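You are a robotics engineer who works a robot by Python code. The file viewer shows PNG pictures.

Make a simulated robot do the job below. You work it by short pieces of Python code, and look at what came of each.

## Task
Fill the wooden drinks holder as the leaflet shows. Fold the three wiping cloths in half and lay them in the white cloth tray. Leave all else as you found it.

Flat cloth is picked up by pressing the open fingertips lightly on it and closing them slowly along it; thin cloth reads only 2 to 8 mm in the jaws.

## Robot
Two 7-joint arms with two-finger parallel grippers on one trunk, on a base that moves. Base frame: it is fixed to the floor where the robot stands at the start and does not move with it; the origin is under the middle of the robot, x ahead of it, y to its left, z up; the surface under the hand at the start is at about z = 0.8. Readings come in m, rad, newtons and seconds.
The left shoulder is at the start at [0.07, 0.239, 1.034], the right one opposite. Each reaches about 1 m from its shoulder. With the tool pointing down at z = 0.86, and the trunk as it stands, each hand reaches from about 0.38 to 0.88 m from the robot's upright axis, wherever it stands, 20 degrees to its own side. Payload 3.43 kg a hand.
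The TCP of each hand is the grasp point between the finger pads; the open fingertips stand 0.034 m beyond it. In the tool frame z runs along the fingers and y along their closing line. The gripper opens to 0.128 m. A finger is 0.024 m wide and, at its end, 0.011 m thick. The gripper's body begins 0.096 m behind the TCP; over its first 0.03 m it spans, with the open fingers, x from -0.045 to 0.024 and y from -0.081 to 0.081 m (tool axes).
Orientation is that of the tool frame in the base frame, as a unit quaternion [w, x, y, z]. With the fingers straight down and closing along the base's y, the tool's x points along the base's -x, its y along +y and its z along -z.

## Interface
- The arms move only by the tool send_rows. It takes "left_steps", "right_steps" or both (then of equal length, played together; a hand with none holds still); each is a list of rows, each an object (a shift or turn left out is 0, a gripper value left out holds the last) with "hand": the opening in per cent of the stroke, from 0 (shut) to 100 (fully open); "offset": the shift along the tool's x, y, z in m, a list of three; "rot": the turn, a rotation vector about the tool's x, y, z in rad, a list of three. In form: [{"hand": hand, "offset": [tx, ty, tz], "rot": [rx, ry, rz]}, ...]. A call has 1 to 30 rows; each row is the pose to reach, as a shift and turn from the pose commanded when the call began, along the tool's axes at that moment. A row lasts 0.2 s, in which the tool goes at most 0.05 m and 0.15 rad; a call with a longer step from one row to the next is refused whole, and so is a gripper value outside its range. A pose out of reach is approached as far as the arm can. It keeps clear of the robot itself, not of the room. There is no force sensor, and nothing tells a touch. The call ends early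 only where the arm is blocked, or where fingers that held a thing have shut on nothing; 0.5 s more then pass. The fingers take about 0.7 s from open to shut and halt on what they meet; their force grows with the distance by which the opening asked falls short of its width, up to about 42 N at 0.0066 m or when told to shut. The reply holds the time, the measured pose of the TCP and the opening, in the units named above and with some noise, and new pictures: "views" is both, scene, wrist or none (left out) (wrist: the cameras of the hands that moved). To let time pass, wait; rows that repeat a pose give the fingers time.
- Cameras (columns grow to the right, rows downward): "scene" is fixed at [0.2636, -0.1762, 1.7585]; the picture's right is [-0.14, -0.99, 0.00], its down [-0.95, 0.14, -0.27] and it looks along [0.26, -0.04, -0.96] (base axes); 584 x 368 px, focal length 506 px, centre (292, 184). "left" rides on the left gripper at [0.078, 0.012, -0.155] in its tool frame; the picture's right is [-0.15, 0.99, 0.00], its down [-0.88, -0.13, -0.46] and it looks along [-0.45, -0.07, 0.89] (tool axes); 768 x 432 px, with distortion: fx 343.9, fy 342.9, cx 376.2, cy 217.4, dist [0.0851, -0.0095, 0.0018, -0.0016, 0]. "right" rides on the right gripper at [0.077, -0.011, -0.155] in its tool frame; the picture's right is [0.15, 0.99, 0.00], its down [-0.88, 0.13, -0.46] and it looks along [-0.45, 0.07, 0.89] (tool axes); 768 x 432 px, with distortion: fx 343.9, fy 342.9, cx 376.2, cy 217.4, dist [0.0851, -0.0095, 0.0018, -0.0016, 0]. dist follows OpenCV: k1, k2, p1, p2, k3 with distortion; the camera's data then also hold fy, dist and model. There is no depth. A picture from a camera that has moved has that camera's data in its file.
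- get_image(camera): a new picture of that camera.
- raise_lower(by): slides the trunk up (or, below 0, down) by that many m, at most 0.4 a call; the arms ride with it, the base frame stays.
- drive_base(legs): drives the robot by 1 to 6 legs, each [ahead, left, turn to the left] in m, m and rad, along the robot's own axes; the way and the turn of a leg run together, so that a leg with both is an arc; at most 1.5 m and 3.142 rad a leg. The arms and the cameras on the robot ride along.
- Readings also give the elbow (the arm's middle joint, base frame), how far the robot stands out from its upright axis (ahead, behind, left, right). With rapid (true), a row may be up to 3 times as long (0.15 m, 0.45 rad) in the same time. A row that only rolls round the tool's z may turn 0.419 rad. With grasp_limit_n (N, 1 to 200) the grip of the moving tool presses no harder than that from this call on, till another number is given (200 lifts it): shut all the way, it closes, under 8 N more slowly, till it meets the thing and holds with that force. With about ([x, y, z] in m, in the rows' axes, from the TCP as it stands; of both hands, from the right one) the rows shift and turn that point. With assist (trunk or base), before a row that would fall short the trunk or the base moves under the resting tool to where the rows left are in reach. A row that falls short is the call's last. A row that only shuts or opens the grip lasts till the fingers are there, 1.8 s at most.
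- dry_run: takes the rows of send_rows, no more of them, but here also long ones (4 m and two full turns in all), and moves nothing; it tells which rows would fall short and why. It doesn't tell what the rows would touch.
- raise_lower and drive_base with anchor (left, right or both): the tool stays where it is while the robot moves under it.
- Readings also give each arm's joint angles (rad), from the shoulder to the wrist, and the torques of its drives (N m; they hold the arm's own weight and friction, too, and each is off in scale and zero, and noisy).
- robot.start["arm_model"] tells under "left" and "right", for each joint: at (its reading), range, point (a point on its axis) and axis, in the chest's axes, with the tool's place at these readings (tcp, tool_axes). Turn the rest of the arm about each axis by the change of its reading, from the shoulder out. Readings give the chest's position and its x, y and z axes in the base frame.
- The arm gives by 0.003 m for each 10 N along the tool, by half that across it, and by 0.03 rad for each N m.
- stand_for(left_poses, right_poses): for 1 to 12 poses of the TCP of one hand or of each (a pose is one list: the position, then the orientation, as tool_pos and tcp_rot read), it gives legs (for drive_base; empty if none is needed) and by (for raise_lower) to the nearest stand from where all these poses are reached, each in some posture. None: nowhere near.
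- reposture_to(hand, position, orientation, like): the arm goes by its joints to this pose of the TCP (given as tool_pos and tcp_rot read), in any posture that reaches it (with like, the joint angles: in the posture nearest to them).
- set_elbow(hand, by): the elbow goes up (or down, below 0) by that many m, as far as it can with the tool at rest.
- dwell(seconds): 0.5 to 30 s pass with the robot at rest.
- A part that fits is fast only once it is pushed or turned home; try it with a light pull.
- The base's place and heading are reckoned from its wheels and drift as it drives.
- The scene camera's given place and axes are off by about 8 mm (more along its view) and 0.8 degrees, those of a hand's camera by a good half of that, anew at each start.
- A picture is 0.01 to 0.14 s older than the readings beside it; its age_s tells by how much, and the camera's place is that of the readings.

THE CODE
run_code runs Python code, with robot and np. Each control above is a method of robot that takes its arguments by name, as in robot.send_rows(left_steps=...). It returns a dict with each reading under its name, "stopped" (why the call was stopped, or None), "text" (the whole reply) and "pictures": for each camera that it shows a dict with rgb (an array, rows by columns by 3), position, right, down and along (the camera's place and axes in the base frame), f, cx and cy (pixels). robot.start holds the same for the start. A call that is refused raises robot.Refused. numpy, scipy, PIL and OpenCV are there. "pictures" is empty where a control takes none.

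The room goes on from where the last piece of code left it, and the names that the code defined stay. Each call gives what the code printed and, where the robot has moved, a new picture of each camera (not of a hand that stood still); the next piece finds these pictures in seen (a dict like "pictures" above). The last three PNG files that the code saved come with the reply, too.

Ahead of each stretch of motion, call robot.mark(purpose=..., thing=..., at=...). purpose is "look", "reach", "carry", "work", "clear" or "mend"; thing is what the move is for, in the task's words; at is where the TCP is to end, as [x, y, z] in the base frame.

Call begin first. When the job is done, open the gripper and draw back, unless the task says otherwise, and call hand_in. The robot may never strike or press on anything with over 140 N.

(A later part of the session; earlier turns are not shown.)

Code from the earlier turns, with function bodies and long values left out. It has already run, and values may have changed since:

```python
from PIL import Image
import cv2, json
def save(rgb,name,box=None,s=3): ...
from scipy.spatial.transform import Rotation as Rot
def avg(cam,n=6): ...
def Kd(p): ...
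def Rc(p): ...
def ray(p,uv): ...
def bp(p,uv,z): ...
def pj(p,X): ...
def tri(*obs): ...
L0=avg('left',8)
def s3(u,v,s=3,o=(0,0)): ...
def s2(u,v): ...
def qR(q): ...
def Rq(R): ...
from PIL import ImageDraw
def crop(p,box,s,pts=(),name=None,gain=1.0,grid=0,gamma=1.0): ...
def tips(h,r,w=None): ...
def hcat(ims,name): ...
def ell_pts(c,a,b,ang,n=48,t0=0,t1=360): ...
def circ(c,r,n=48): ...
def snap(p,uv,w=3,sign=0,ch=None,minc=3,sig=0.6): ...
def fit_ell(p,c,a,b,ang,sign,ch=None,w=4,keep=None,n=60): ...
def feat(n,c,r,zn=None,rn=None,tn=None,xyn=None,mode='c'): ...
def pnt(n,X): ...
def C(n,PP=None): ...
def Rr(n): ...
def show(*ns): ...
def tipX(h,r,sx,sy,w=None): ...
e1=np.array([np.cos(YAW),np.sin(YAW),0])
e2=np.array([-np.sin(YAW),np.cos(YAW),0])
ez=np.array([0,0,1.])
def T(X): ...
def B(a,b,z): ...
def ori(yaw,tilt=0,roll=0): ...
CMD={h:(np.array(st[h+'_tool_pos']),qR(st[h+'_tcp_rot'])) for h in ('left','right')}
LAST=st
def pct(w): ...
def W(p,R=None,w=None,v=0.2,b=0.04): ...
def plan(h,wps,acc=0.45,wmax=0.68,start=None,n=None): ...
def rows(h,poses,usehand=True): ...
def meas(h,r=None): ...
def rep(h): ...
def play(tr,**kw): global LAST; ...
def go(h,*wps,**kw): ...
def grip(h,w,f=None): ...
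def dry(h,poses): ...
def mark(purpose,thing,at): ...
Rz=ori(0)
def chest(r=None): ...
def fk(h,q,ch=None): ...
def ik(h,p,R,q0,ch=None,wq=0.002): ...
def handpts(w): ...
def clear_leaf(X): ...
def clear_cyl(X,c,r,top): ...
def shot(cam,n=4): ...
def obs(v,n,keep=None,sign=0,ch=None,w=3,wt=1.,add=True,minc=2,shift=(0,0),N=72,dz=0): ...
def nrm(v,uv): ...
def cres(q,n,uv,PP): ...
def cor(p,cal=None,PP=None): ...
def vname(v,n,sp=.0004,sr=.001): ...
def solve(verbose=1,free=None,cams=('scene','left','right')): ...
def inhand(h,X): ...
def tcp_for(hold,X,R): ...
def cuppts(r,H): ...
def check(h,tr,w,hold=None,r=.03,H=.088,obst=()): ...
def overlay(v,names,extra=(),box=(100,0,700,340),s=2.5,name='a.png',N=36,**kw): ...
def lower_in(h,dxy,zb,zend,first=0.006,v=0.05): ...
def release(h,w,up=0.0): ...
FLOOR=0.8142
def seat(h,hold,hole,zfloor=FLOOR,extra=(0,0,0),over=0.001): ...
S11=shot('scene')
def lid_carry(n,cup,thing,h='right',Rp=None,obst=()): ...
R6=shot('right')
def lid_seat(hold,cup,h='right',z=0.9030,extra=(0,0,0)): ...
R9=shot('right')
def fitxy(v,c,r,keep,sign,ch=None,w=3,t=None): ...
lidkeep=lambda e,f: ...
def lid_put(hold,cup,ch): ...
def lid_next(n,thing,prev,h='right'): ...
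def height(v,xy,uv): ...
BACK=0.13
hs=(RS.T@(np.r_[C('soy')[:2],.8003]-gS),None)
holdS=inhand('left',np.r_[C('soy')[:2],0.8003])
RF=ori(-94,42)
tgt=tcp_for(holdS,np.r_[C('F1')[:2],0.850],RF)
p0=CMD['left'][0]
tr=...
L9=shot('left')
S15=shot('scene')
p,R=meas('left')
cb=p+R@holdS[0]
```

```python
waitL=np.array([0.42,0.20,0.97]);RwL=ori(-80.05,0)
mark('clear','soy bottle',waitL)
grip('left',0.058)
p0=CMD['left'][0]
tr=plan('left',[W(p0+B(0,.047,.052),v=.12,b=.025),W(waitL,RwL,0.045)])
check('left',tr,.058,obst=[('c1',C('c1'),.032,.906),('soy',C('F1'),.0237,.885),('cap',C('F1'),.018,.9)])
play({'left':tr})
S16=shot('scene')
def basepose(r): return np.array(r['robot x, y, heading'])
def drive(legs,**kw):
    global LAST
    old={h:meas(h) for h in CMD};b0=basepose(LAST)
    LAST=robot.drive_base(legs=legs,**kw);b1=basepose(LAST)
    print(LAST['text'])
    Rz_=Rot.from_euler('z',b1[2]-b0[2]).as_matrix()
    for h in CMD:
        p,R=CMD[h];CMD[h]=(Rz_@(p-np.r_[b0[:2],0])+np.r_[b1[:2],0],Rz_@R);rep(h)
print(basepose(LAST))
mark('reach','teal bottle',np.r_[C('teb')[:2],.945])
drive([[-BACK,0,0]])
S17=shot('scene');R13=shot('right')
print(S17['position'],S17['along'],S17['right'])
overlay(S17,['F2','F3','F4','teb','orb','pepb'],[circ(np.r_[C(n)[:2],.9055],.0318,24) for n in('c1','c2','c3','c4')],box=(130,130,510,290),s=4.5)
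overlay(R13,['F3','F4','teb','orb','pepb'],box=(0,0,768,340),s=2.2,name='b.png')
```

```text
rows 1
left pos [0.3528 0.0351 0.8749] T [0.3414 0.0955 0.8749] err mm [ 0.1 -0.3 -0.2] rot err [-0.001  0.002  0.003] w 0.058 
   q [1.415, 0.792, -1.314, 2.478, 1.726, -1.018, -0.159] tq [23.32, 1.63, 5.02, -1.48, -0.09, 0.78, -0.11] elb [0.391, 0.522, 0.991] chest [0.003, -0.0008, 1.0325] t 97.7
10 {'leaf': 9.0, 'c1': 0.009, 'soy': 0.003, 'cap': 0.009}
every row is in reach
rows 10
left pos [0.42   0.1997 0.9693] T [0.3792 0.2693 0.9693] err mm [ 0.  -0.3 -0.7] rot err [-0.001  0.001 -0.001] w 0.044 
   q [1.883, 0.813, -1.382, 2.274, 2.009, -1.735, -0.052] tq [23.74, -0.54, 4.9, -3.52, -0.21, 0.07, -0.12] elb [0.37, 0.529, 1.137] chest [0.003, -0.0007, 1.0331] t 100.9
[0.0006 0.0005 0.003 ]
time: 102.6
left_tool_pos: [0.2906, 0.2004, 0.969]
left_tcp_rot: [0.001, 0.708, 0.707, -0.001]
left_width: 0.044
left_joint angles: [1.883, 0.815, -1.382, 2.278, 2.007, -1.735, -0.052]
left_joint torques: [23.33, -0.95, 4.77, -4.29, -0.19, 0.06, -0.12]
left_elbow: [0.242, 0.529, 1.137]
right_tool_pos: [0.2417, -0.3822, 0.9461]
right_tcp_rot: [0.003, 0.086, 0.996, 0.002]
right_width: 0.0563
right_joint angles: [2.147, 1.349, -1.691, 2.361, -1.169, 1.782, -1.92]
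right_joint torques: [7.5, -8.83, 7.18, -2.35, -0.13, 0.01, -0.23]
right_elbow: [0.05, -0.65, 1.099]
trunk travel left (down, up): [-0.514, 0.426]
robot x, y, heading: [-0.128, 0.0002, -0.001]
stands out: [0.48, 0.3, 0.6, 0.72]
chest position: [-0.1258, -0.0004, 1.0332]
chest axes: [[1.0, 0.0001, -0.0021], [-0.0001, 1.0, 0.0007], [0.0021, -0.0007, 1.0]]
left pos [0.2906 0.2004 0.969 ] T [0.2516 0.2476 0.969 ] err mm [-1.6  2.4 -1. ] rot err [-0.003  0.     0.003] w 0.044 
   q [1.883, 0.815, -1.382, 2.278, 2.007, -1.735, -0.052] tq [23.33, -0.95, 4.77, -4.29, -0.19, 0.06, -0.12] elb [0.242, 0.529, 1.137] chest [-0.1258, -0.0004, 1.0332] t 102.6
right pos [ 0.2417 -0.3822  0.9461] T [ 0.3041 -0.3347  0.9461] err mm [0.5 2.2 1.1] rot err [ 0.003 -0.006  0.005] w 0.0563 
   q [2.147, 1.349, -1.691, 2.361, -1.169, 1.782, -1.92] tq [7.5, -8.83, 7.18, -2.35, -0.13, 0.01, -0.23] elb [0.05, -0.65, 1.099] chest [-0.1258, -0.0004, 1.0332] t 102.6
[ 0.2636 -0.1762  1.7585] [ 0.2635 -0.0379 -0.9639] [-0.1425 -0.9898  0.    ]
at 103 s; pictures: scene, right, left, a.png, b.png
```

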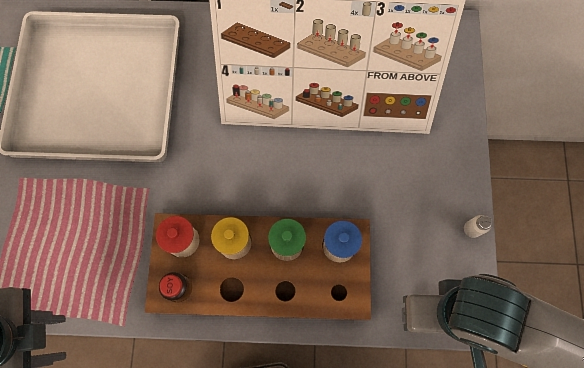

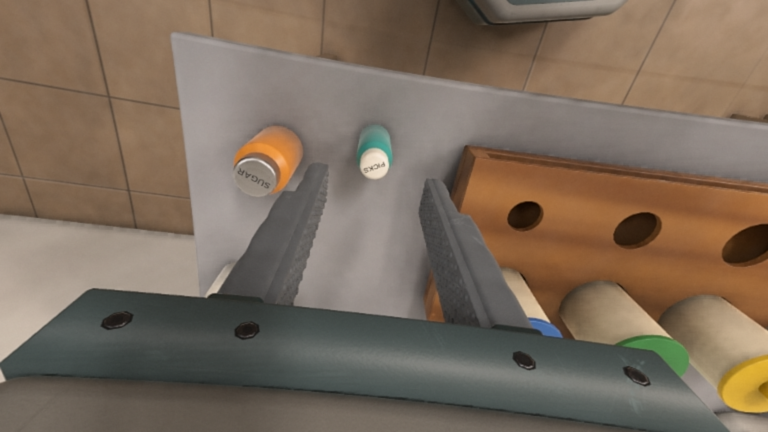

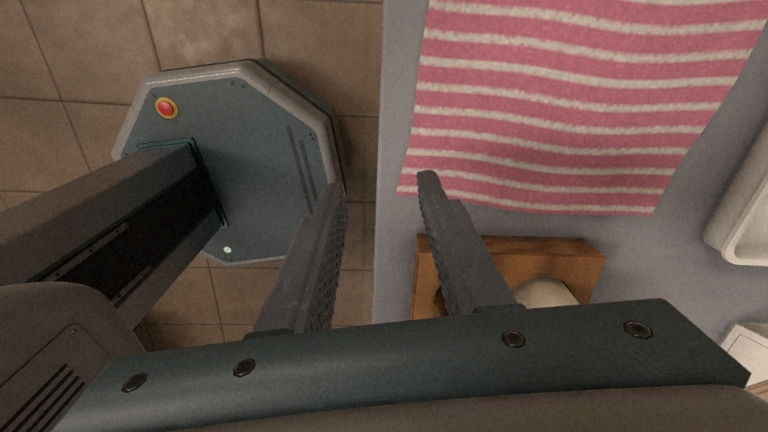

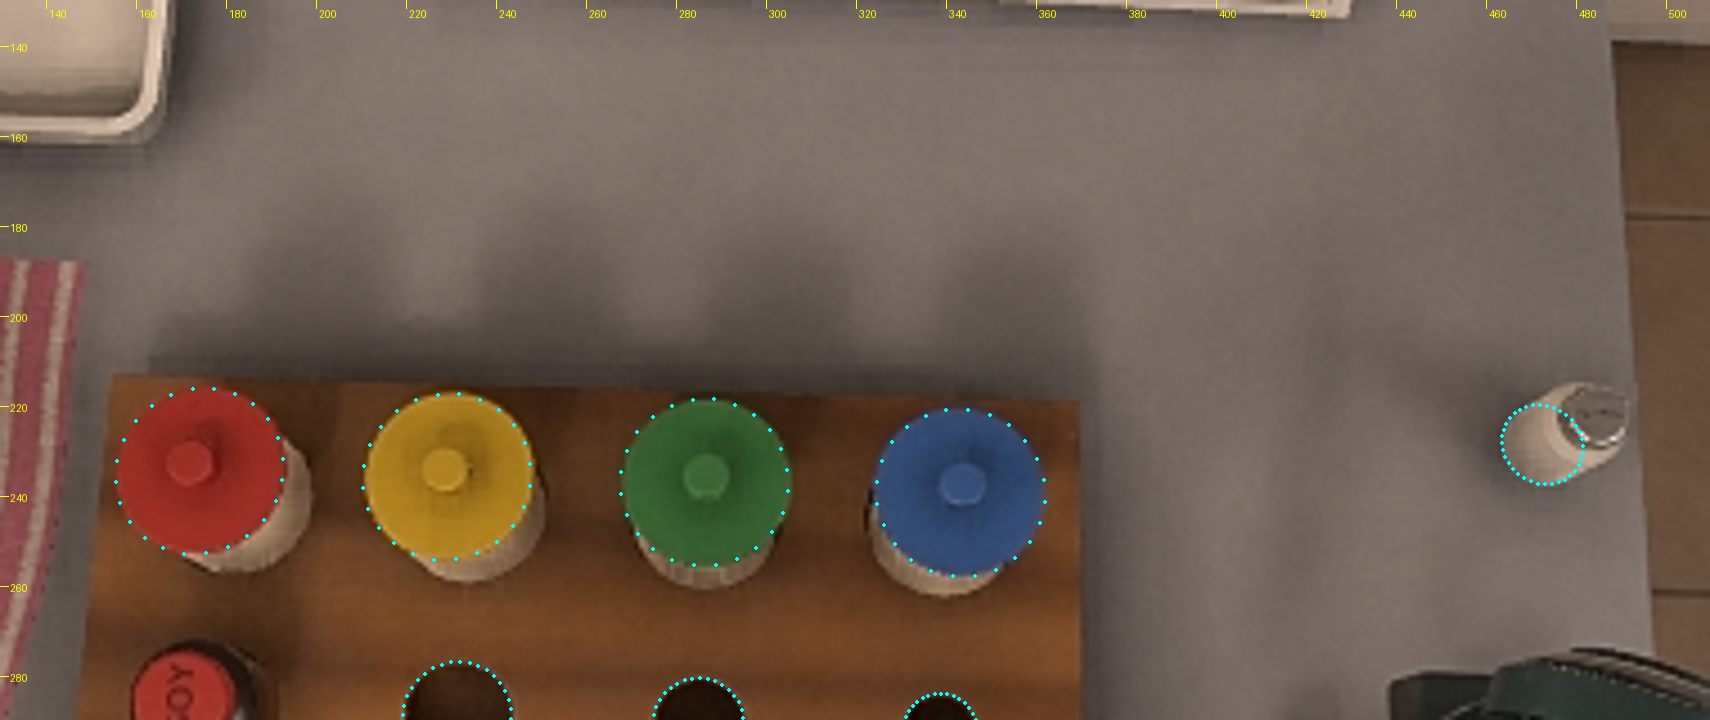

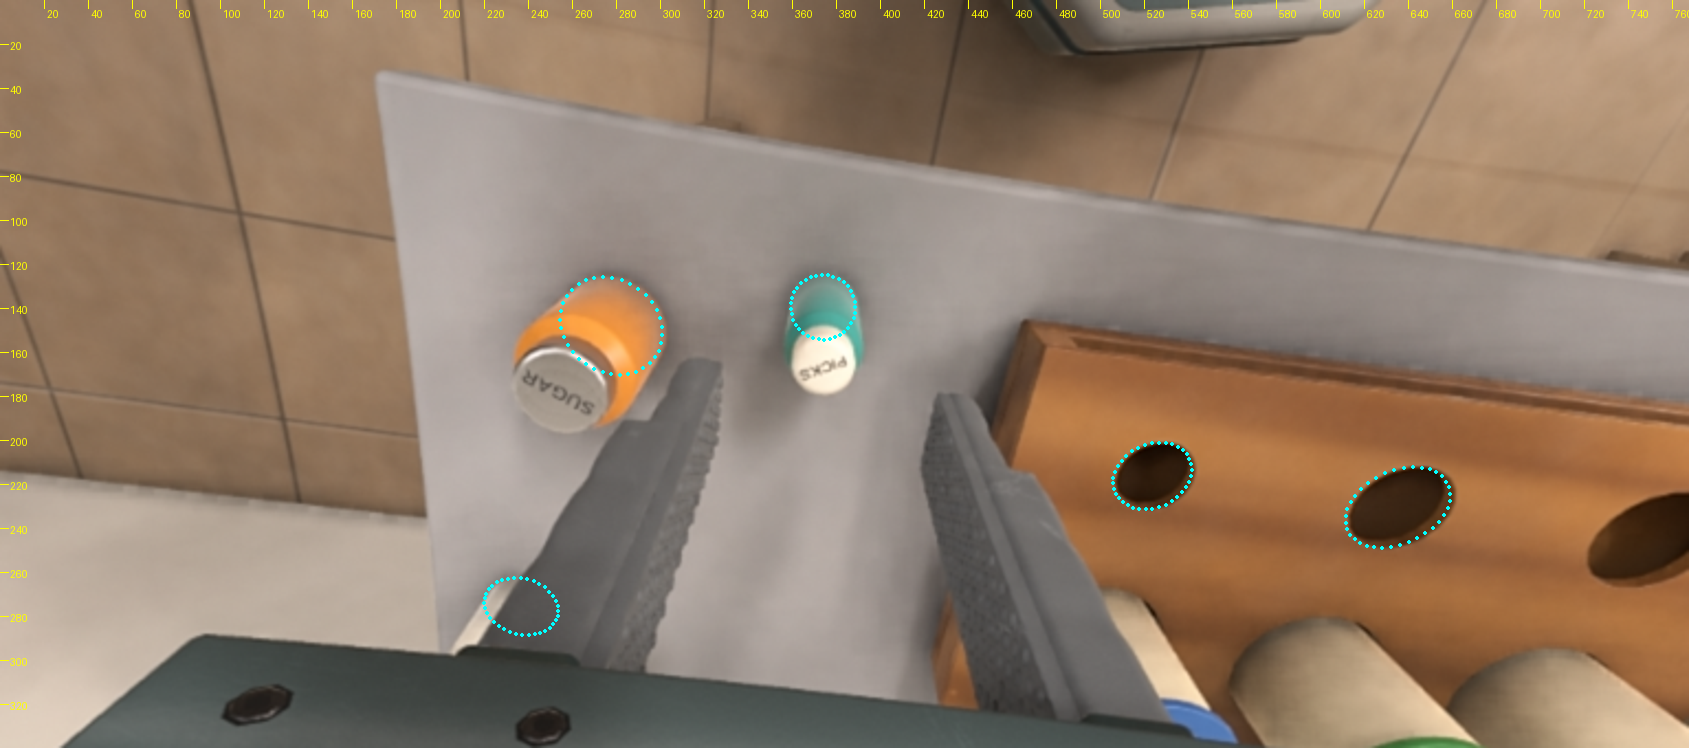

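```python
CMD['right']=(meas('right')[0]+[.0004,0,-.0005],Rot.from_euler('z',-.001).as_matrix()@Rz)
CMD['left']=(meas('left')[0]+[0,.0003,.0006],Rot.from_euler('z',-.001).as_matrix()@RwL)
def holexy(v,n,keep=lambda e,f:f<0.1,w=3):
    c,rms,k=fitxy(v,C(n),Rr(n),keep,1,w=w);print(n,'seen-model mm',np.round(1000*(c-C(n))[:2],2),rms,k);return c
for n in('F2','F3','F4'): holexy(R13,n)
te,_,_=r_=fitxy(R13,np.r_[C('teb')[:2],.8692],.0112,lambda e,f:f>-0.2,-1,w=3);print('teal cap',r_,C('teb'))
print('teal base',fitxy(R13,C('teb'),.013,lambda e,f:f<-0.3,-1,ch=[-1,1,0],w=3))
print('or base',fitxy(R13,C('orb'),.020,lambda e,f:f<-0.3,-1,ch=[1,0,-1],w=3),C('orb'))
overlay(R13,[],[circ(np.r_[C('teb')[:2],.8692],.0112,24),circ(np.r_[C('orb')[:2],.8712],.015,24),circ(np.r_[C('teb')[:2],.854],.013,24),circ(np.r_[C('orb')[:2],.853],.02,24)],box=(220,110,410,210),s=8)
```

```text
F2 seen-model mm [-0.28  1.88] 0.22 33
F3 seen-model mm [-0.23  1.29] 0.2 39
F4 seen-model mm [-0.09  1.17] 0.22 38
teal cap (array([ 0.24  , -0.3824,  0.8692]), 0.67, 40) [ 0.2413 -0.3826  0.8007]
teal base (array([ 0.2407, -0.3823,  0.8007]), 0.18, 29)
or base (array([ 0.2473, -0.4667,  0.8007]), 0.15, 29) [ 0.2474 -0.468   0.8007]
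at 103 s; pictures: a.png
```

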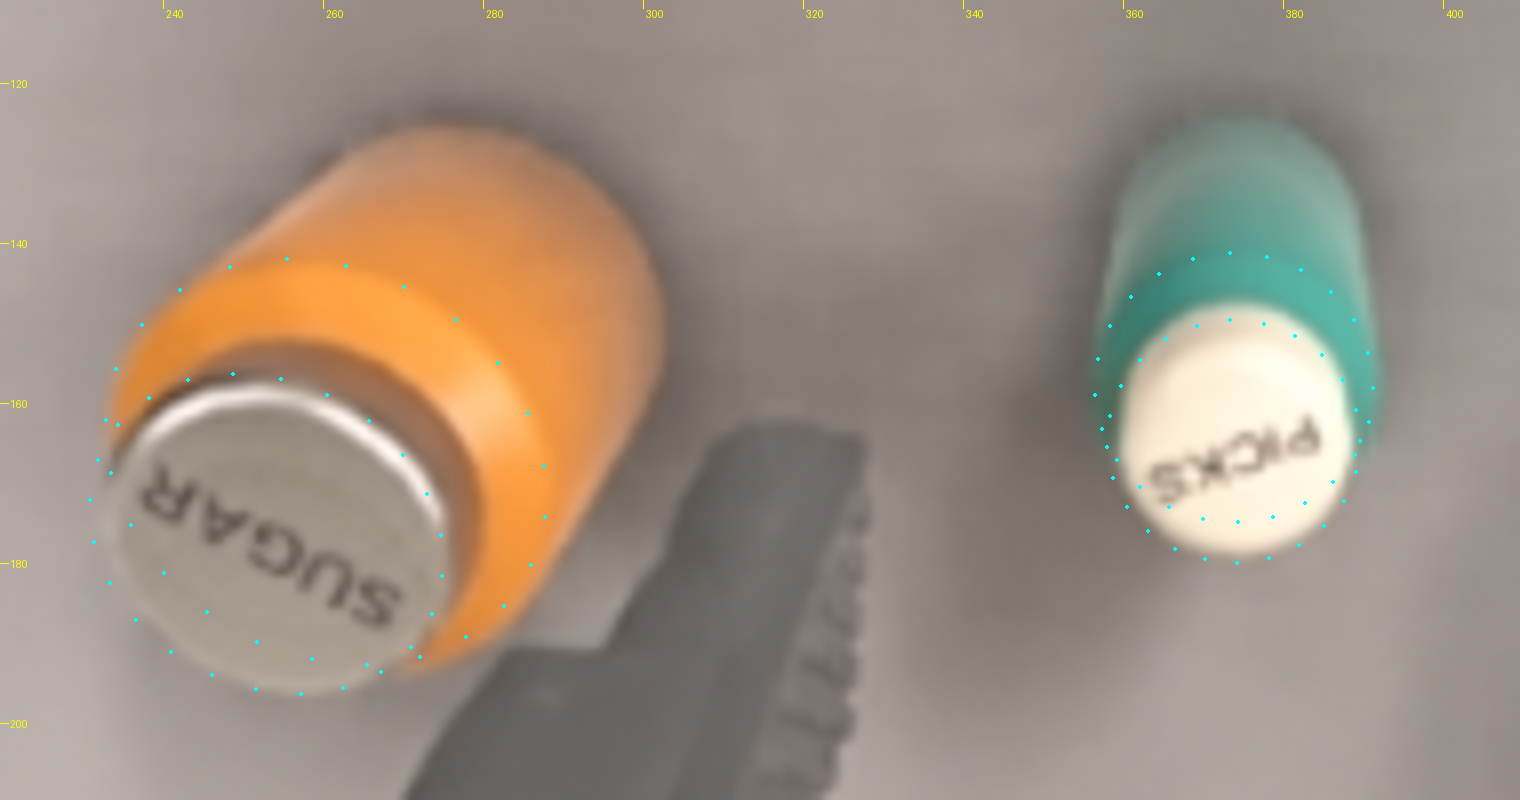

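```python
DR=np.array([-.0002,.0011,0])
ZB=0.8635
def bot_carry(xy,r,hole,thing,obst=()):
    grip('right',0,20)
    hold=inhand('right',np.r_[xy,0.8003]);hold[0][1]=0.0003;print(hold)
    R=CMD['right'][1];tgt=tcp_for(hold,np.r_[(C(hole)+DR)[:2],0.848],R);p0=CMD['right'][0]
    tr=plan('right',[W(np.r_[p0[:2],tgt[2]+0.022+(0.055 if obst else 0)],v=.15,b=0.03),W(tgt+[0,0,0.022+(0.055 if obst else 0)],b=0.02),W(tgt,v=.1)])
    check('right',tr,2*r,hold,r=r,H=.07,obst=[(k,C(k),.032,.906) for k in('c1','c2','c3','c4')]+list(obst))
    print([np.round(T(p+R@hold[0]),3).tolist() for p,R,_ in tr])
    mark('carry',thing,tgt-[0,0,.034])
    play({'right':tr});return hold
def bot_look(hold,r,hole,ch=None,sign=-1):
    v=shot('right');p,R=meas('right');cb=p+R@hold[0]
    for n in('F1','F2','F3','F4'):
        if n!=hole:
            try: holexy(v,n)
            except Exception as e: pass
    hc=holexy(v,hole,lambda e,f:f<-0.45,w=2.5)
    b=fitxy(v,cb,r,lambda e,f:f<-0.4,sign,ch,w=2);print('bottle base seen',b,'model',cb,'hole',hc)
    overlay(v,[],[circ(hc,Rr(hole),24),circ(b[0],r,24)],box=(300,100,450,250),s=7,gamma=.7)
    return v,hc,b[0],cb
xyT=np.array([0.2407,-0.3822]);g=np.r_[xyT,ZB]
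mark('reach','teal bottle',g)
go('right',W(g,w=.046,v=.12))
holdT=bot_carry(xyT,.013,'F4','teal bottle to the smallest hole')
R14,hc,bb,cb=bot_look(holdT,.013,'F4')
```

```text
rows 5
right pos [ 0.2412 -0.3817  0.8634] T [ 0.3035 -0.3343  0.8634] err mm [ 0.5  0.5 -0.1] rot err [ 0.001 -0.008  0.004] w 0.0462 
   q [1.965, 1.398, -1.758, 2.445, -1.381, 1.644, -1.922] tq [7.87, -5.85, 8.06, -0.93, 0.06, 0.16, -0.21] elb [0.042, -0.656, 1.068] chest [-0.125, -0.0003, 1.0331] t 104.1
rows 1
right pos [ 0.2409 -0.3823  0.8636] T [ 0.3033 -0.3349  0.8636] err mm [ 0.2 -0.1  0.1] rot err [ 0.004 -0.002  0.004] w 0.0255 
   q [1.965, 1.4, -1.756, 2.442, -1.375, 1.646, -1.927] tq [7.29, -6.66, 7.84, -0.98, 0.18, 0.09, -0.15] elb [0.041, -0.656, 1.068] chest [-0.125, -0.0004, 1.0331] t 105.8
(array([0.0003, 0.0003, 0.0633]), array([-0.0017,  0.0042, -1.    ]))
8 {'leaf': 9.0, 'c1': 0.2, 'c2': 0.131, 'c3': 0.067, 'c4': 0.04}
every row is in reach
[[0.303, -0.335, 0.813], [0.303, -0.335, 0.839], [0.306, -0.324, 0.866], [0.315, -0.29, 0.87], [0.325, -0.254, 0.87], [0.335, -0.22, 0.87], [0.341, -0.2, 0.858], [0.341, -0.199, 0.848]]
rows 8
right pos [ 0.3022 -0.2548  0.9116] T [ 0.3417 -0.1988  0.9116] err mm [0.3 0.5 0.3] rot err [ 0.004 -0.     0.004] w 0.0255 
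   q [2.018, 0.97, -1.735, 2.321, -1.251, 1.552, -1.644] tq [12.84, -4.42, 7.94, -1.59, -0.1, 0.03, -0.15] elb [0.187, -0.574, 1.145] chest [-0.1244, 0.0001, 1.0334] t 108.6
F1 seen-model mm [-0.03  1.3 ] 0.15 24
F2 seen-model mm [-0.36  1.12] 0.24 38
F3 seen-model mm [-0.22  0.87] 0.18 38
F4 seen-model mm [-0.16  0.83] 0.11 26
bottle base seen (array([ 0.3018, -0.2546,  0.8483]), 0.21, 27) model [ 0.302  -0.2542  0.8483] hole [ 0.3017 -0.2552  0.8382]
at 109 s; pictures: scene, right, a.png
```

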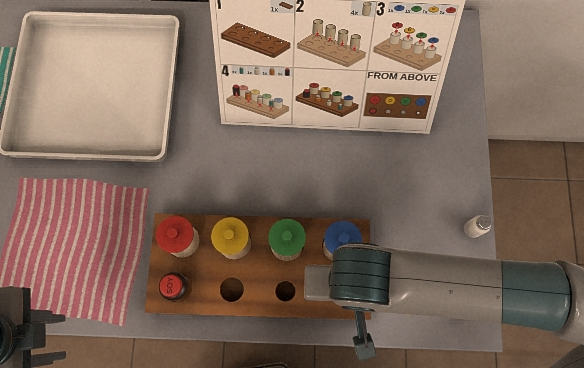

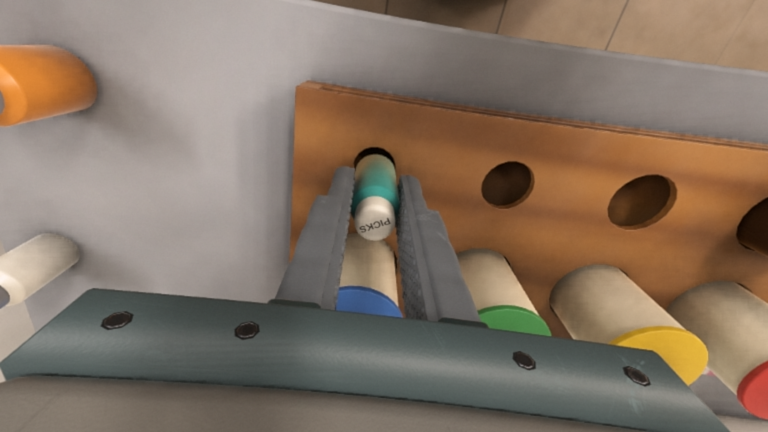

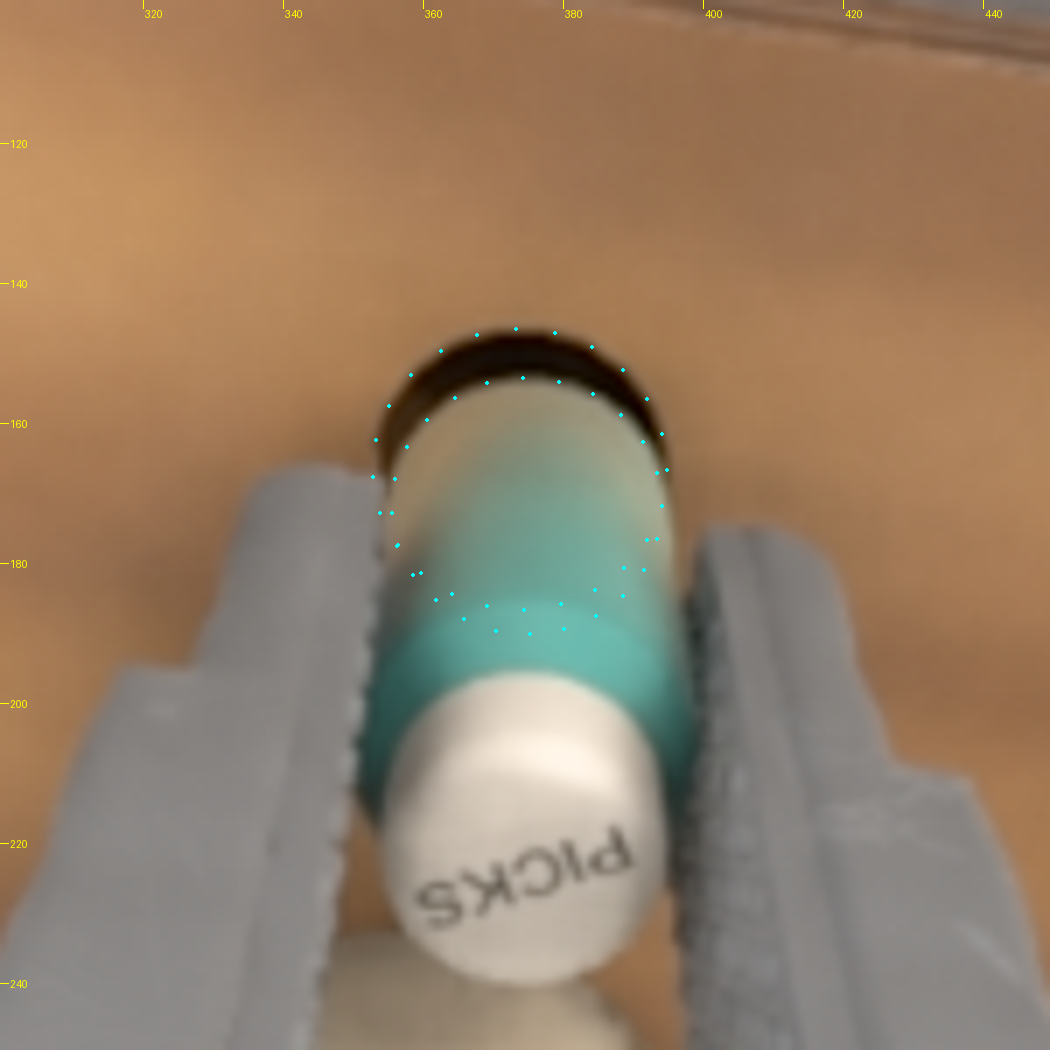

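```python
def bot_seat(hold,hc,bb,cb):
    lower_in('right',hc-bb,cb[2],FLOOR-.001,first=.004)
    p,R=meas('right');cb=p+R@hold[0];print('bottom',cb);assert cb[2]<FLOOR+.002
def bot_next(wopen,xy,w,prev,thing,obst):
    mark('clear',prev,CMD['right'][0]+[0,0,.06])
    grip('right',wopen)
    p0=CMD['right'][0];g=np.r_[xy,ZB]
    tr=plan('right',[W(p0+[0,0,.075 if len(obst)<3 else .09],b=.022),W(np.r_[xy,p0[2]+(.065 if len(obst)<3 else .09)],w=w,b=.035),W(g,v=.12)])
    check('right',tr,w,obst=[(k,C(k),.032,.906) for k in('c2','c3','c4')]+[(k+'k',C(k),.009,.923) for k in('c2','c3','c4')]+obst)
    mark('reach',thing,g)
    play({'right':tr})
bot_seat(holdT,hc,bb,cb)
xyO=np.array([0.2473,-0.4670])
bot_next(.042,xyO,.062,'teal bottle','orange bottle',[('teal',C('F4'),.013,.884),('or',xyO,.02,.872)])
v=shot('right');f=fitxy(v,np.r_[xyO,.8003],.020,lambda e,f:f<-0.3,-1,ch=[1,0,-1],w=3);print(f);assert np.linalg.norm(f[0][:2]-xyO)<.003
holdO=bot_carry(f[0][:2],.020,'F2','orange bottle to the second front hole',[('teal',C('F4'),.013,.884),('soy',C('F1'),.024,.9)])
R15,hc,bb,cb=bot_look(holdO,.020,'F2')
```

```text
rows 4
right pos [ 0.3016 -0.2559  0.8776] T [ 0.3413 -0.1999  0.8776] err mm [-0.1  0.1  1.4] rot err [ 0.002 -0.002  0.004] w 0.0255 
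   q [1.948, 0.981, -1.758, 2.349, -1.337, 1.515, -1.627] tq [12.11, -3.93, 7.55, -1.03, -0.16, 0.01, -0.21] elb [0.191, -0.577, 1.126] chest [-0.1246, 0.0002, 1.0334] t 109.8
bottom [ 0.3015 -0.2554  0.8143]
rows 1
right pos [ 0.3015 -0.256   0.8765] T [ 0.3412 -0.2001  0.8765] err mm [-0.2 -0.   0.3] rot err [ 0.002 -0.     0.004] w 0.0417 
   q [1.946, 0.981, -1.759, 2.351, -1.339, 1.513, -1.627] tq [13.57, -3.89, 8.34, -1.04, 0.09, 0.1, -0.17] elb [0.191, -0.577, 1.125] chest [-0.1244, 0.0001, 1.0333] t 110.4
12 {'leaf': 9.0, 'c2': 0.115, 'c3': 0.06, 'c4': 0.043, 'c2k': 0.123, 'c3k': 0.071, 'c4k': 0.065, 'teal': 0.008, 'or': 0.011}
every row is in reach
rows 12
right pos [ 0.2477 -0.4672  0.8631] T [ 0.3247 -0.4174  0.8631] err mm [ 0.4 -0.2 -0.4] rot err [-0.    -0.002  0.004] w 0.0605 
   q [1.93, 1.559, -1.716, 2.293, -1.429, 1.728, -2.227] tq [5.78, -6.06, 8.52, -0.36, -0.11, 0.03, -0.18] elb [-0.021, -0.667, 1.043] chest [-0.1252, -0.0005, 1.034] t 113.3
(array([ 0.2475, -0.4674,  0.8003]), 0.24, 29)
rows 1
right pos [ 0.2475 -0.4676  0.8627] T [ 0.3246 -0.4178  0.8627] err mm [ 0.2 -0.6 -0.8] rot err [-0.    -0.004  0.004] w 0.0398 
   q [1.927, 1.562, -1.712, 2.293, -1.429, 1.726, -2.229] tq [5.82, -6.65, 8.28, -0.49, 0.35, -0.04, -0.17] elb [-0.022, -0.667, 1.043] chest [-0.1252, -0.0006, 1.034] t 115.4
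(array([0.0003, 0.0003, 0.0624]), array([-0.004 ,  0.0003, -1.    ]))
19 {'leaf': 9.0, 'c1': 0.061, 'c2': 0.034, 'c3': 0.044, 'c4': 0.046, 'teal': 0.041, 'soy': 0.037}
every row is in reach
[[0.324, -0.417, 0.815], [0.324, -0.417, 0.843], [0.324, -0.417, 0.873], [0.324, -0.416, 0.902], [0.325, -0.395, 0.924], [0.326, -0.356, 0.925], [0.328, -0.317, 0.925], [0.33, -0.279, 0.925], [0.331, -0.24, 0.925], [0.333, -0.201, 0.925], [0.335, -0.162, 0.925], [0.336, -0.123, 0.925], [0.338, -0.084, 0.925], [0.339, -0.045, 0.925], [0.341, -0.011, 0.919], [0.341, -0.007, 0.898], [0.341, -0.007, 0.879], [0.341, -0.007, 0.859], [0.341, -0.007, 0.848]]
rows 19
right pos [ 0.3341 -0.0662  0.9112] T [ 0.3405 -0.0075  0.9112] err mm [-0.7 -0.1  0.8] rot err [ 0.002 -0.004  0.004] w 0.0398 
   q [1.995, 0.464, -1.731, 2.119, -1.234, 1.407, -1.374] tq [17.37, -0.96, 9.16, -1.97, 0.04, 0.13, -0.21] elb [0.307, -0.402, 1.193] chest [-0.124, 0.0009, 1.0339] t 120.5
F1 seen-model mm [-0.43  0.44] 0.44 38
F3 seen-model mm [-0.06  1.01] 0.42 38
F4 seen-model mm [0.01 1.53] 0.32 38
F2 seen-model mm [-0.36  0.98] 0.15 26
bottle base seen (array([ 0.3339, -0.066 ,  0.8488]), 0.21, 27) model [ 0.3341 -0.0657  0.8488] hole [ 0.3344 -0.0659  0.8382]
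at 121 s; pictures: scene, right, a.png
```

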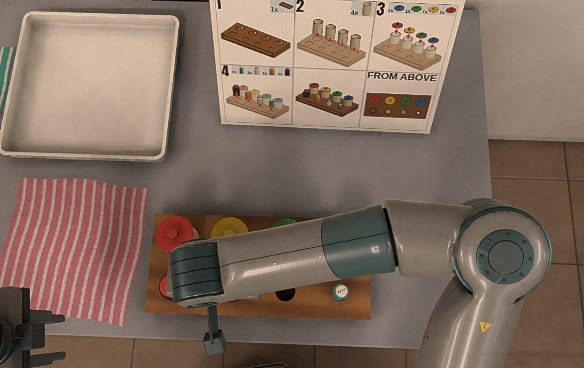

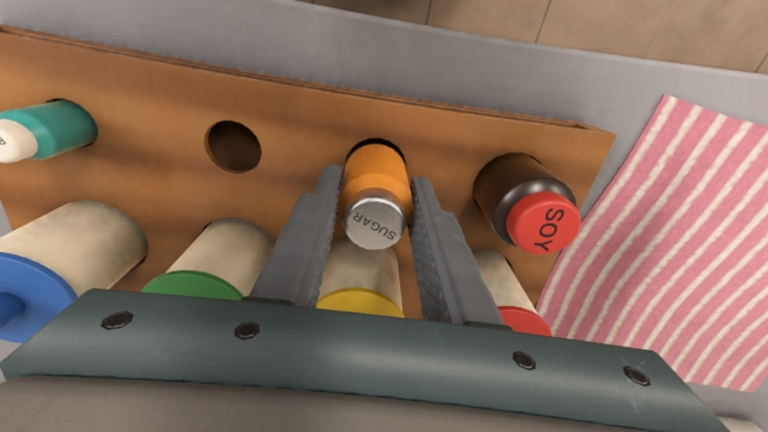

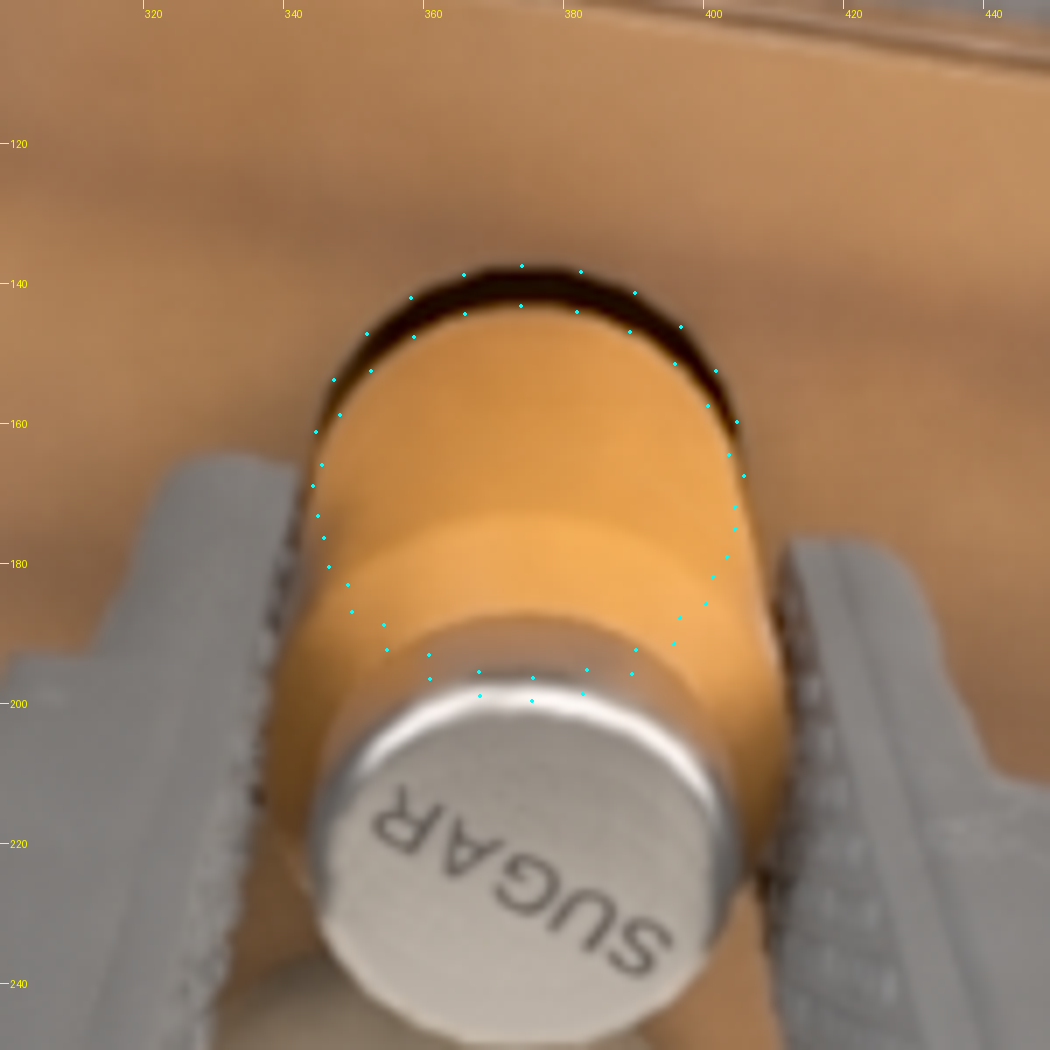

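```python
bot_seat(holdO,hc,bb,cb)
xyP=C('pepb')[:2]+[-.0002,.0008]
bot_next(.054,xyP,.056,'orange bottle','white pepper bottle',[('teal',C('F4'),.013,.884),('or',C('F2'),.02,.886),('pep',xyP,.017,.867)])
v=shot('right');f=fitxy(v,np.r_[xyP,.8003],.0167,lambda e,f:f<-0.3,-1,w=3);print(f);assert np.linalg.norm(f[0][:2]-xyP)<.003
holdP=bot_carry(f[0][:2],.0167,'F3','white pepper bottle to the third front hole',[('teal',C('F4'),.013,.884),('or',C('F2'),.02,.886),('k4',C('c4'),.009,.923)])
R16,hc,bb,cb=bot_look(holdP,.0166,'F3')
```

```text
rows 4
right pos [ 0.3352 -0.0656  0.8767] T [ 0.3415 -0.0067  0.8767] err mm [-0.2  0.4  1.9] rot err [ 0.002 -0.004  0.004] w 0.0398 
   q [1.937, 0.457, -1.765, 2.14, -1.312, 1.375, -1.346] tq [16.51, -0.82, 7.98, -1.09, 0.08, 0.03, -0.17] elb [0.316, -0.4, 1.171] chest [-0.124, 0.001, 1.034] t 121.8
bottom [ 0.3352 -0.0651  0.8143]
rows 1
right pos [ 0.335  -0.066   0.8757] T [ 0.3414 -0.0071  0.8757] err mm [-0.4 -0.   0.9] rot err [ 0.002 -0.004  0.004] w 0.0538 
   q [1.936, 0.459, -1.765, 2.142, -1.312, 1.374, -1.346] tq [17.95, -1.58, 8.87, -1.41, 0.07, 0.12, -0.15] elb [0.316, -0.4, 1.171] chest [-0.124, 0.001, 1.0338] t 122.3
19 {'leaf': 9.0, 'c2': 0.037, 'c3': 0.025, 'c4': 0.025, 'c2k': 0.051, 'c3k': 0.027, 'c4k': 0.008, 'teal': 0.051, 'or': 0.006, 'pep': 0.011}
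every row is in reach
rows 19
right pos [ 0.3858 -0.5314  0.8637] T [ 0.4718 -0.4567  0.8637] err mm [1.2 0.3 0.2] rot err [ 0.002 -0.004  0.004] w 0.0566 
   q [1.962, 1.337, -1.854, 1.799, -1.466, 1.639, -2.519] tq [10.99, -7.53, 10.11, -0.19, 0.02, 0.09, -0.13] elb [0.065, -0.649, 1.073] chest [-0.1246, -0.0006, 1.0321] t 127.4
(array([ 0.3852, -0.5317,  0.8003]), 0.2, 29)
rows 1
right pos [ 0.3859 -0.5314  0.8638] T [ 0.4719 -0.4567  0.8638] err mm [1.3 0.3 0.3] rot err [ 0.006 -0.005  0.004] w 0.0325 
   q [1.958, 1.339, -1.85, 1.796, -1.463, 1.639, -2.522] tq [10.93, -6.55, 10.09, -0.63, -0.06, 0.16, -0.21] elb [0.065, -0.649, 1.073] chest [-0.1246, -0.0006, 1.0321] t 129.3
(array([0.0009, 0.0003, 0.0635]), array([-0.0035,  0.0063, -1.    ]))
18 {'leaf': 9.0, 'c1': 0.129, 'c2': 0.065, 'c3': 0.038, 'c4': 0.019, 'teal': 0.041, 'or': 0.046, 'k4': 0.021}
every row is in reach
[[0.47, -0.457, 0.815], [0.47, -0.457, 0.843], [0.47, -0.457, 0.872], [0.47, -0.456, 0.902], [0.462, -0.436, 0.924], [0.449, -0.399, 0.925], [0.435, -0.362, 0.925], [0.422, -0.325, 0.925], [0.408, -0.288, 0.925], [0.395, -0.252, 0.925], [0.382, -0.215, 0.925], [0.368, -0.178, 0.925], [0.355, -0.141, 0.925], [0.343, -0.108, 0.92], [0.341, -0.103, 0.899], [0.341, -0.103, 0.879], [0.341, -0.103, 0.86], [0.341, -0.103, 0.848]]
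rows 18
right pos [ 0.3184 -0.1599  0.9126] T [ 0.3412 -0.1025  0.9126] err mm [-0.5  0.9  1.1] rot err [ 0.004 -0.004  0.004] w 0.0325 
   q [2.023, 0.707, -1.751, 2.251, -1.237, 1.45, -1.478] tq [15.61, -2.65, 8.51, -1.81, -0.01, 0.16, -0.21] elb [0.2571, -0.493, 1.179] chest [-0.1242, 0.0006, 1.0329] t 133.9
F1 seen-model mm [-0.15  0.67] 0.31 38
F2 seen-model mm [-0.38  0.6 ] 0.64 38
F4 seen-model mm [-0.1   1.14] 0.29 38
F3 seen-model mm [-0.08  0.88] 0.17 26
bottle base seen (array([ 0.3176, -0.1598,  0.8491]), 0.17, 27) model [ 0.3178 -0.1592  0.8491] hole [ 0.3182 -0.1606  0.8382]
at 134 s; pictures: scene, right, a.png
```

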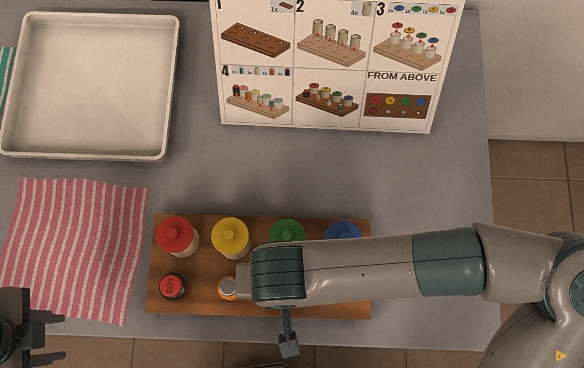

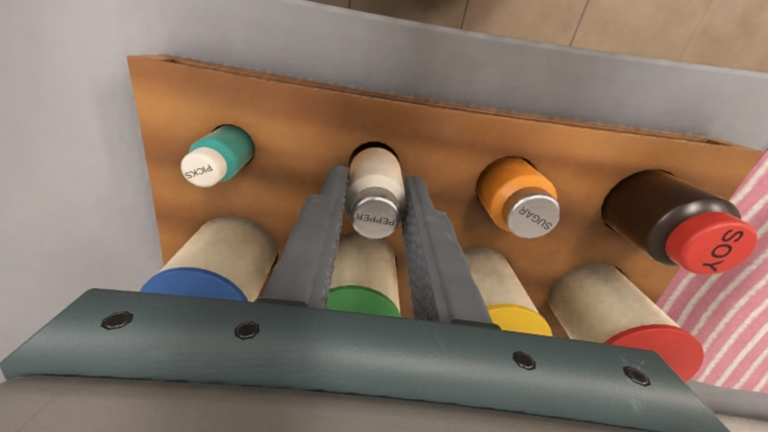

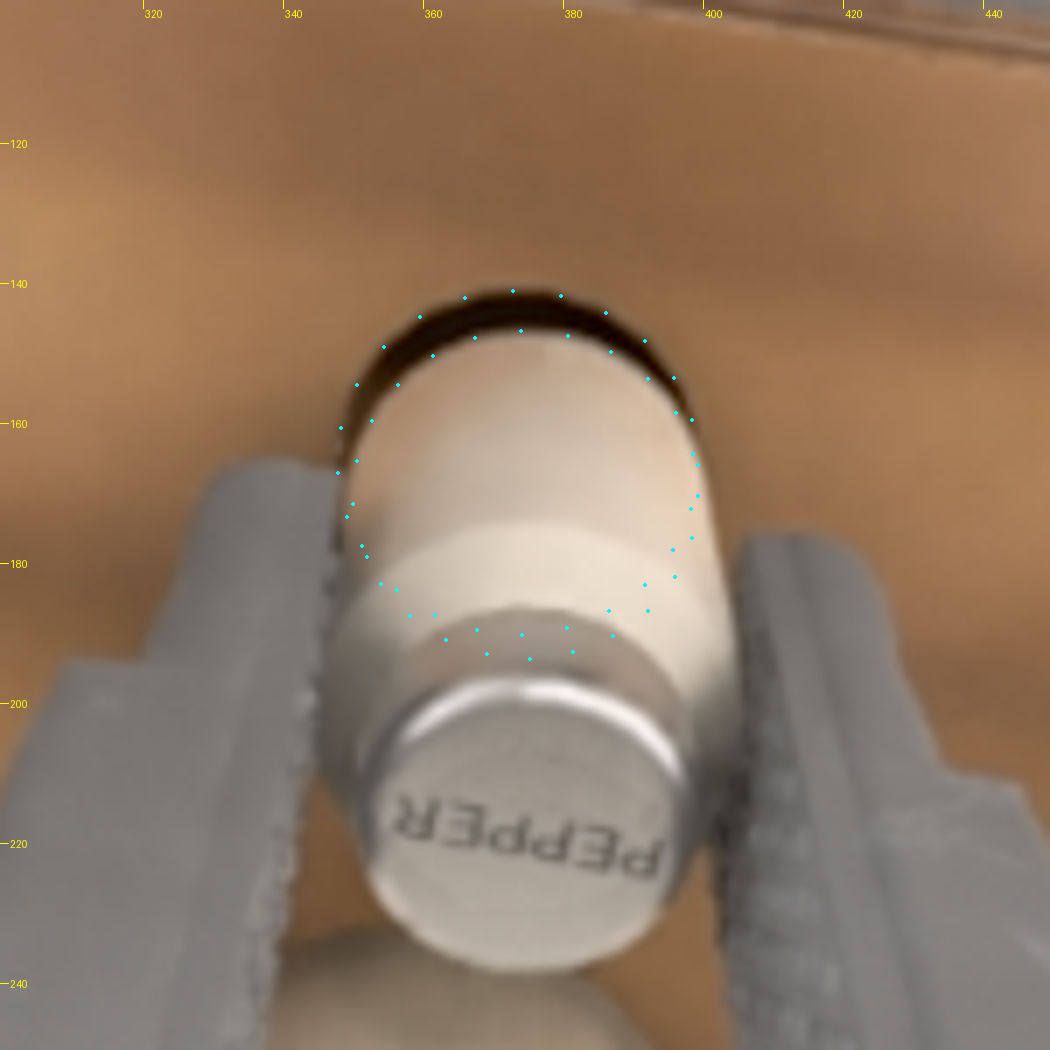

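```python
bot_seat(holdP,hc,bb,cb)
L10=shot('left')
def topmap(v,z=.802,a=(.2,.98),b=(.1,.85),res=.001):
    """rows: far->near (e1 falling); cols: left->right (e2 falling)"""
    A,Bb=np.meshgrid(np.arange(a[1],a[0],-res),np.arange(b[1],b[0],-res),indexing='ij')
    X=A[...,None]*e1+Bb[...,None]*e2+z*ez;q=cor(v)
    c=(X.reshape(-1,3)-q['position'])@Rc(q).T;n=c[:,:2]/np.maximum(c[:,2:],1e-6);r2=(n**2).sum(1)
    K,d=Kd(q);x,y=n.T;f=1+d[0]*r2+d[1]*r2**2
    u=K[0,0]*(x*f+2*d[2]*x*y+d[3]*(r2+2*x*x))+K[0,2];w=K[1,1]*(y*f+d[2]*(r2+2*y*y)+2*d[3]*x*y)+K[1,2]
    bad=(c[:,2]<.01)|(r2>2.5);u[bad]=-9;w[bad]=-9
    im=cv2.remap(np.clip(np.asarray(v['rgb']),0,255).astype(np.uint8),u.reshape(A.shape).astype(np.float32),w.reshape(A.shape).astype(np.float32),cv2.INTER_LINEAR)
    return im
def tmap(v,z=.802,a=(.2,.98),b=(.1,.85),res=.001,pts=(),gamma=.8,step=.05):
    im=topmap(v,z,a,b,res);im=Image.fromarray((255*(im/255.)**gamma).astype(np.uint8));d=ImageDraw.Draw(im,'RGBA')
    for x in np.arange(np.ceil(a[0]/step)*step,a[1],step):
        y=(a[1]-x)/res;d.line([(0,y),(im.width,y)],fill=(0,0,255,60));d.text((2,y-11),'%.2f'%x,fill=(255,255,0))
    for x in np.arange(np.ceil(b[0]/step)*step,b[1],step):
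        y=(b[1]-x)/res;d.line([(y,0),(y,im.height)],fill=(0,0,255,60));d.text((y+2,2),'%.2f'%x,fill=(255,255,0))
    for p in pts:
        x=(b[1]-p[1])/res;y=(a[1]-p[0])/res;d.ellipse([x-3,y-3,x+3,y+3],fill=(0,255,255,255))
    return im
hcat([tmap(S16,b=(.1,.6)),tmap(L0,b=(.1,.8)),tmap(R6,b=(.1,.7))],'a.png')
hcat([tmap(S11,a=(.24,.6),b=(.13,.48),res=.0005),tmap(L10,a=(.24,.6),b=(.13,.48),res=.0005)],'b.png')
hcat([tmap(S16,z=.835,a=(.55,.95),b=(.1,.5),res=.0005),tmap(L0,z=.835,a=(.55,.95),b=(.1,.5),res=.0005)],'c.png')
```

```text
rows 5
right pos [ 0.3193 -0.1611  0.8778] T [ 0.3423 -0.1035  0.8778] err mm [-0.1  0.5  2.2] rot err [ 0.002 -0.004  0.004] w 0.0325 
   q [1.958, 0.709, -1.78, 2.276, -1.323, 1.419, -1.454] tq [14.5, -2.74, 7.65, -0.93, 0.03, -0.1, -0.12] elb [0.265, -0.494, 1.158] chest [-0.1242, 0.0005, 1.033] t 135.3
bottom [ 0.3187 -0.1605  0.8143]
at 135 s; pictures: scene, right, a.png, b.png, c.png
```

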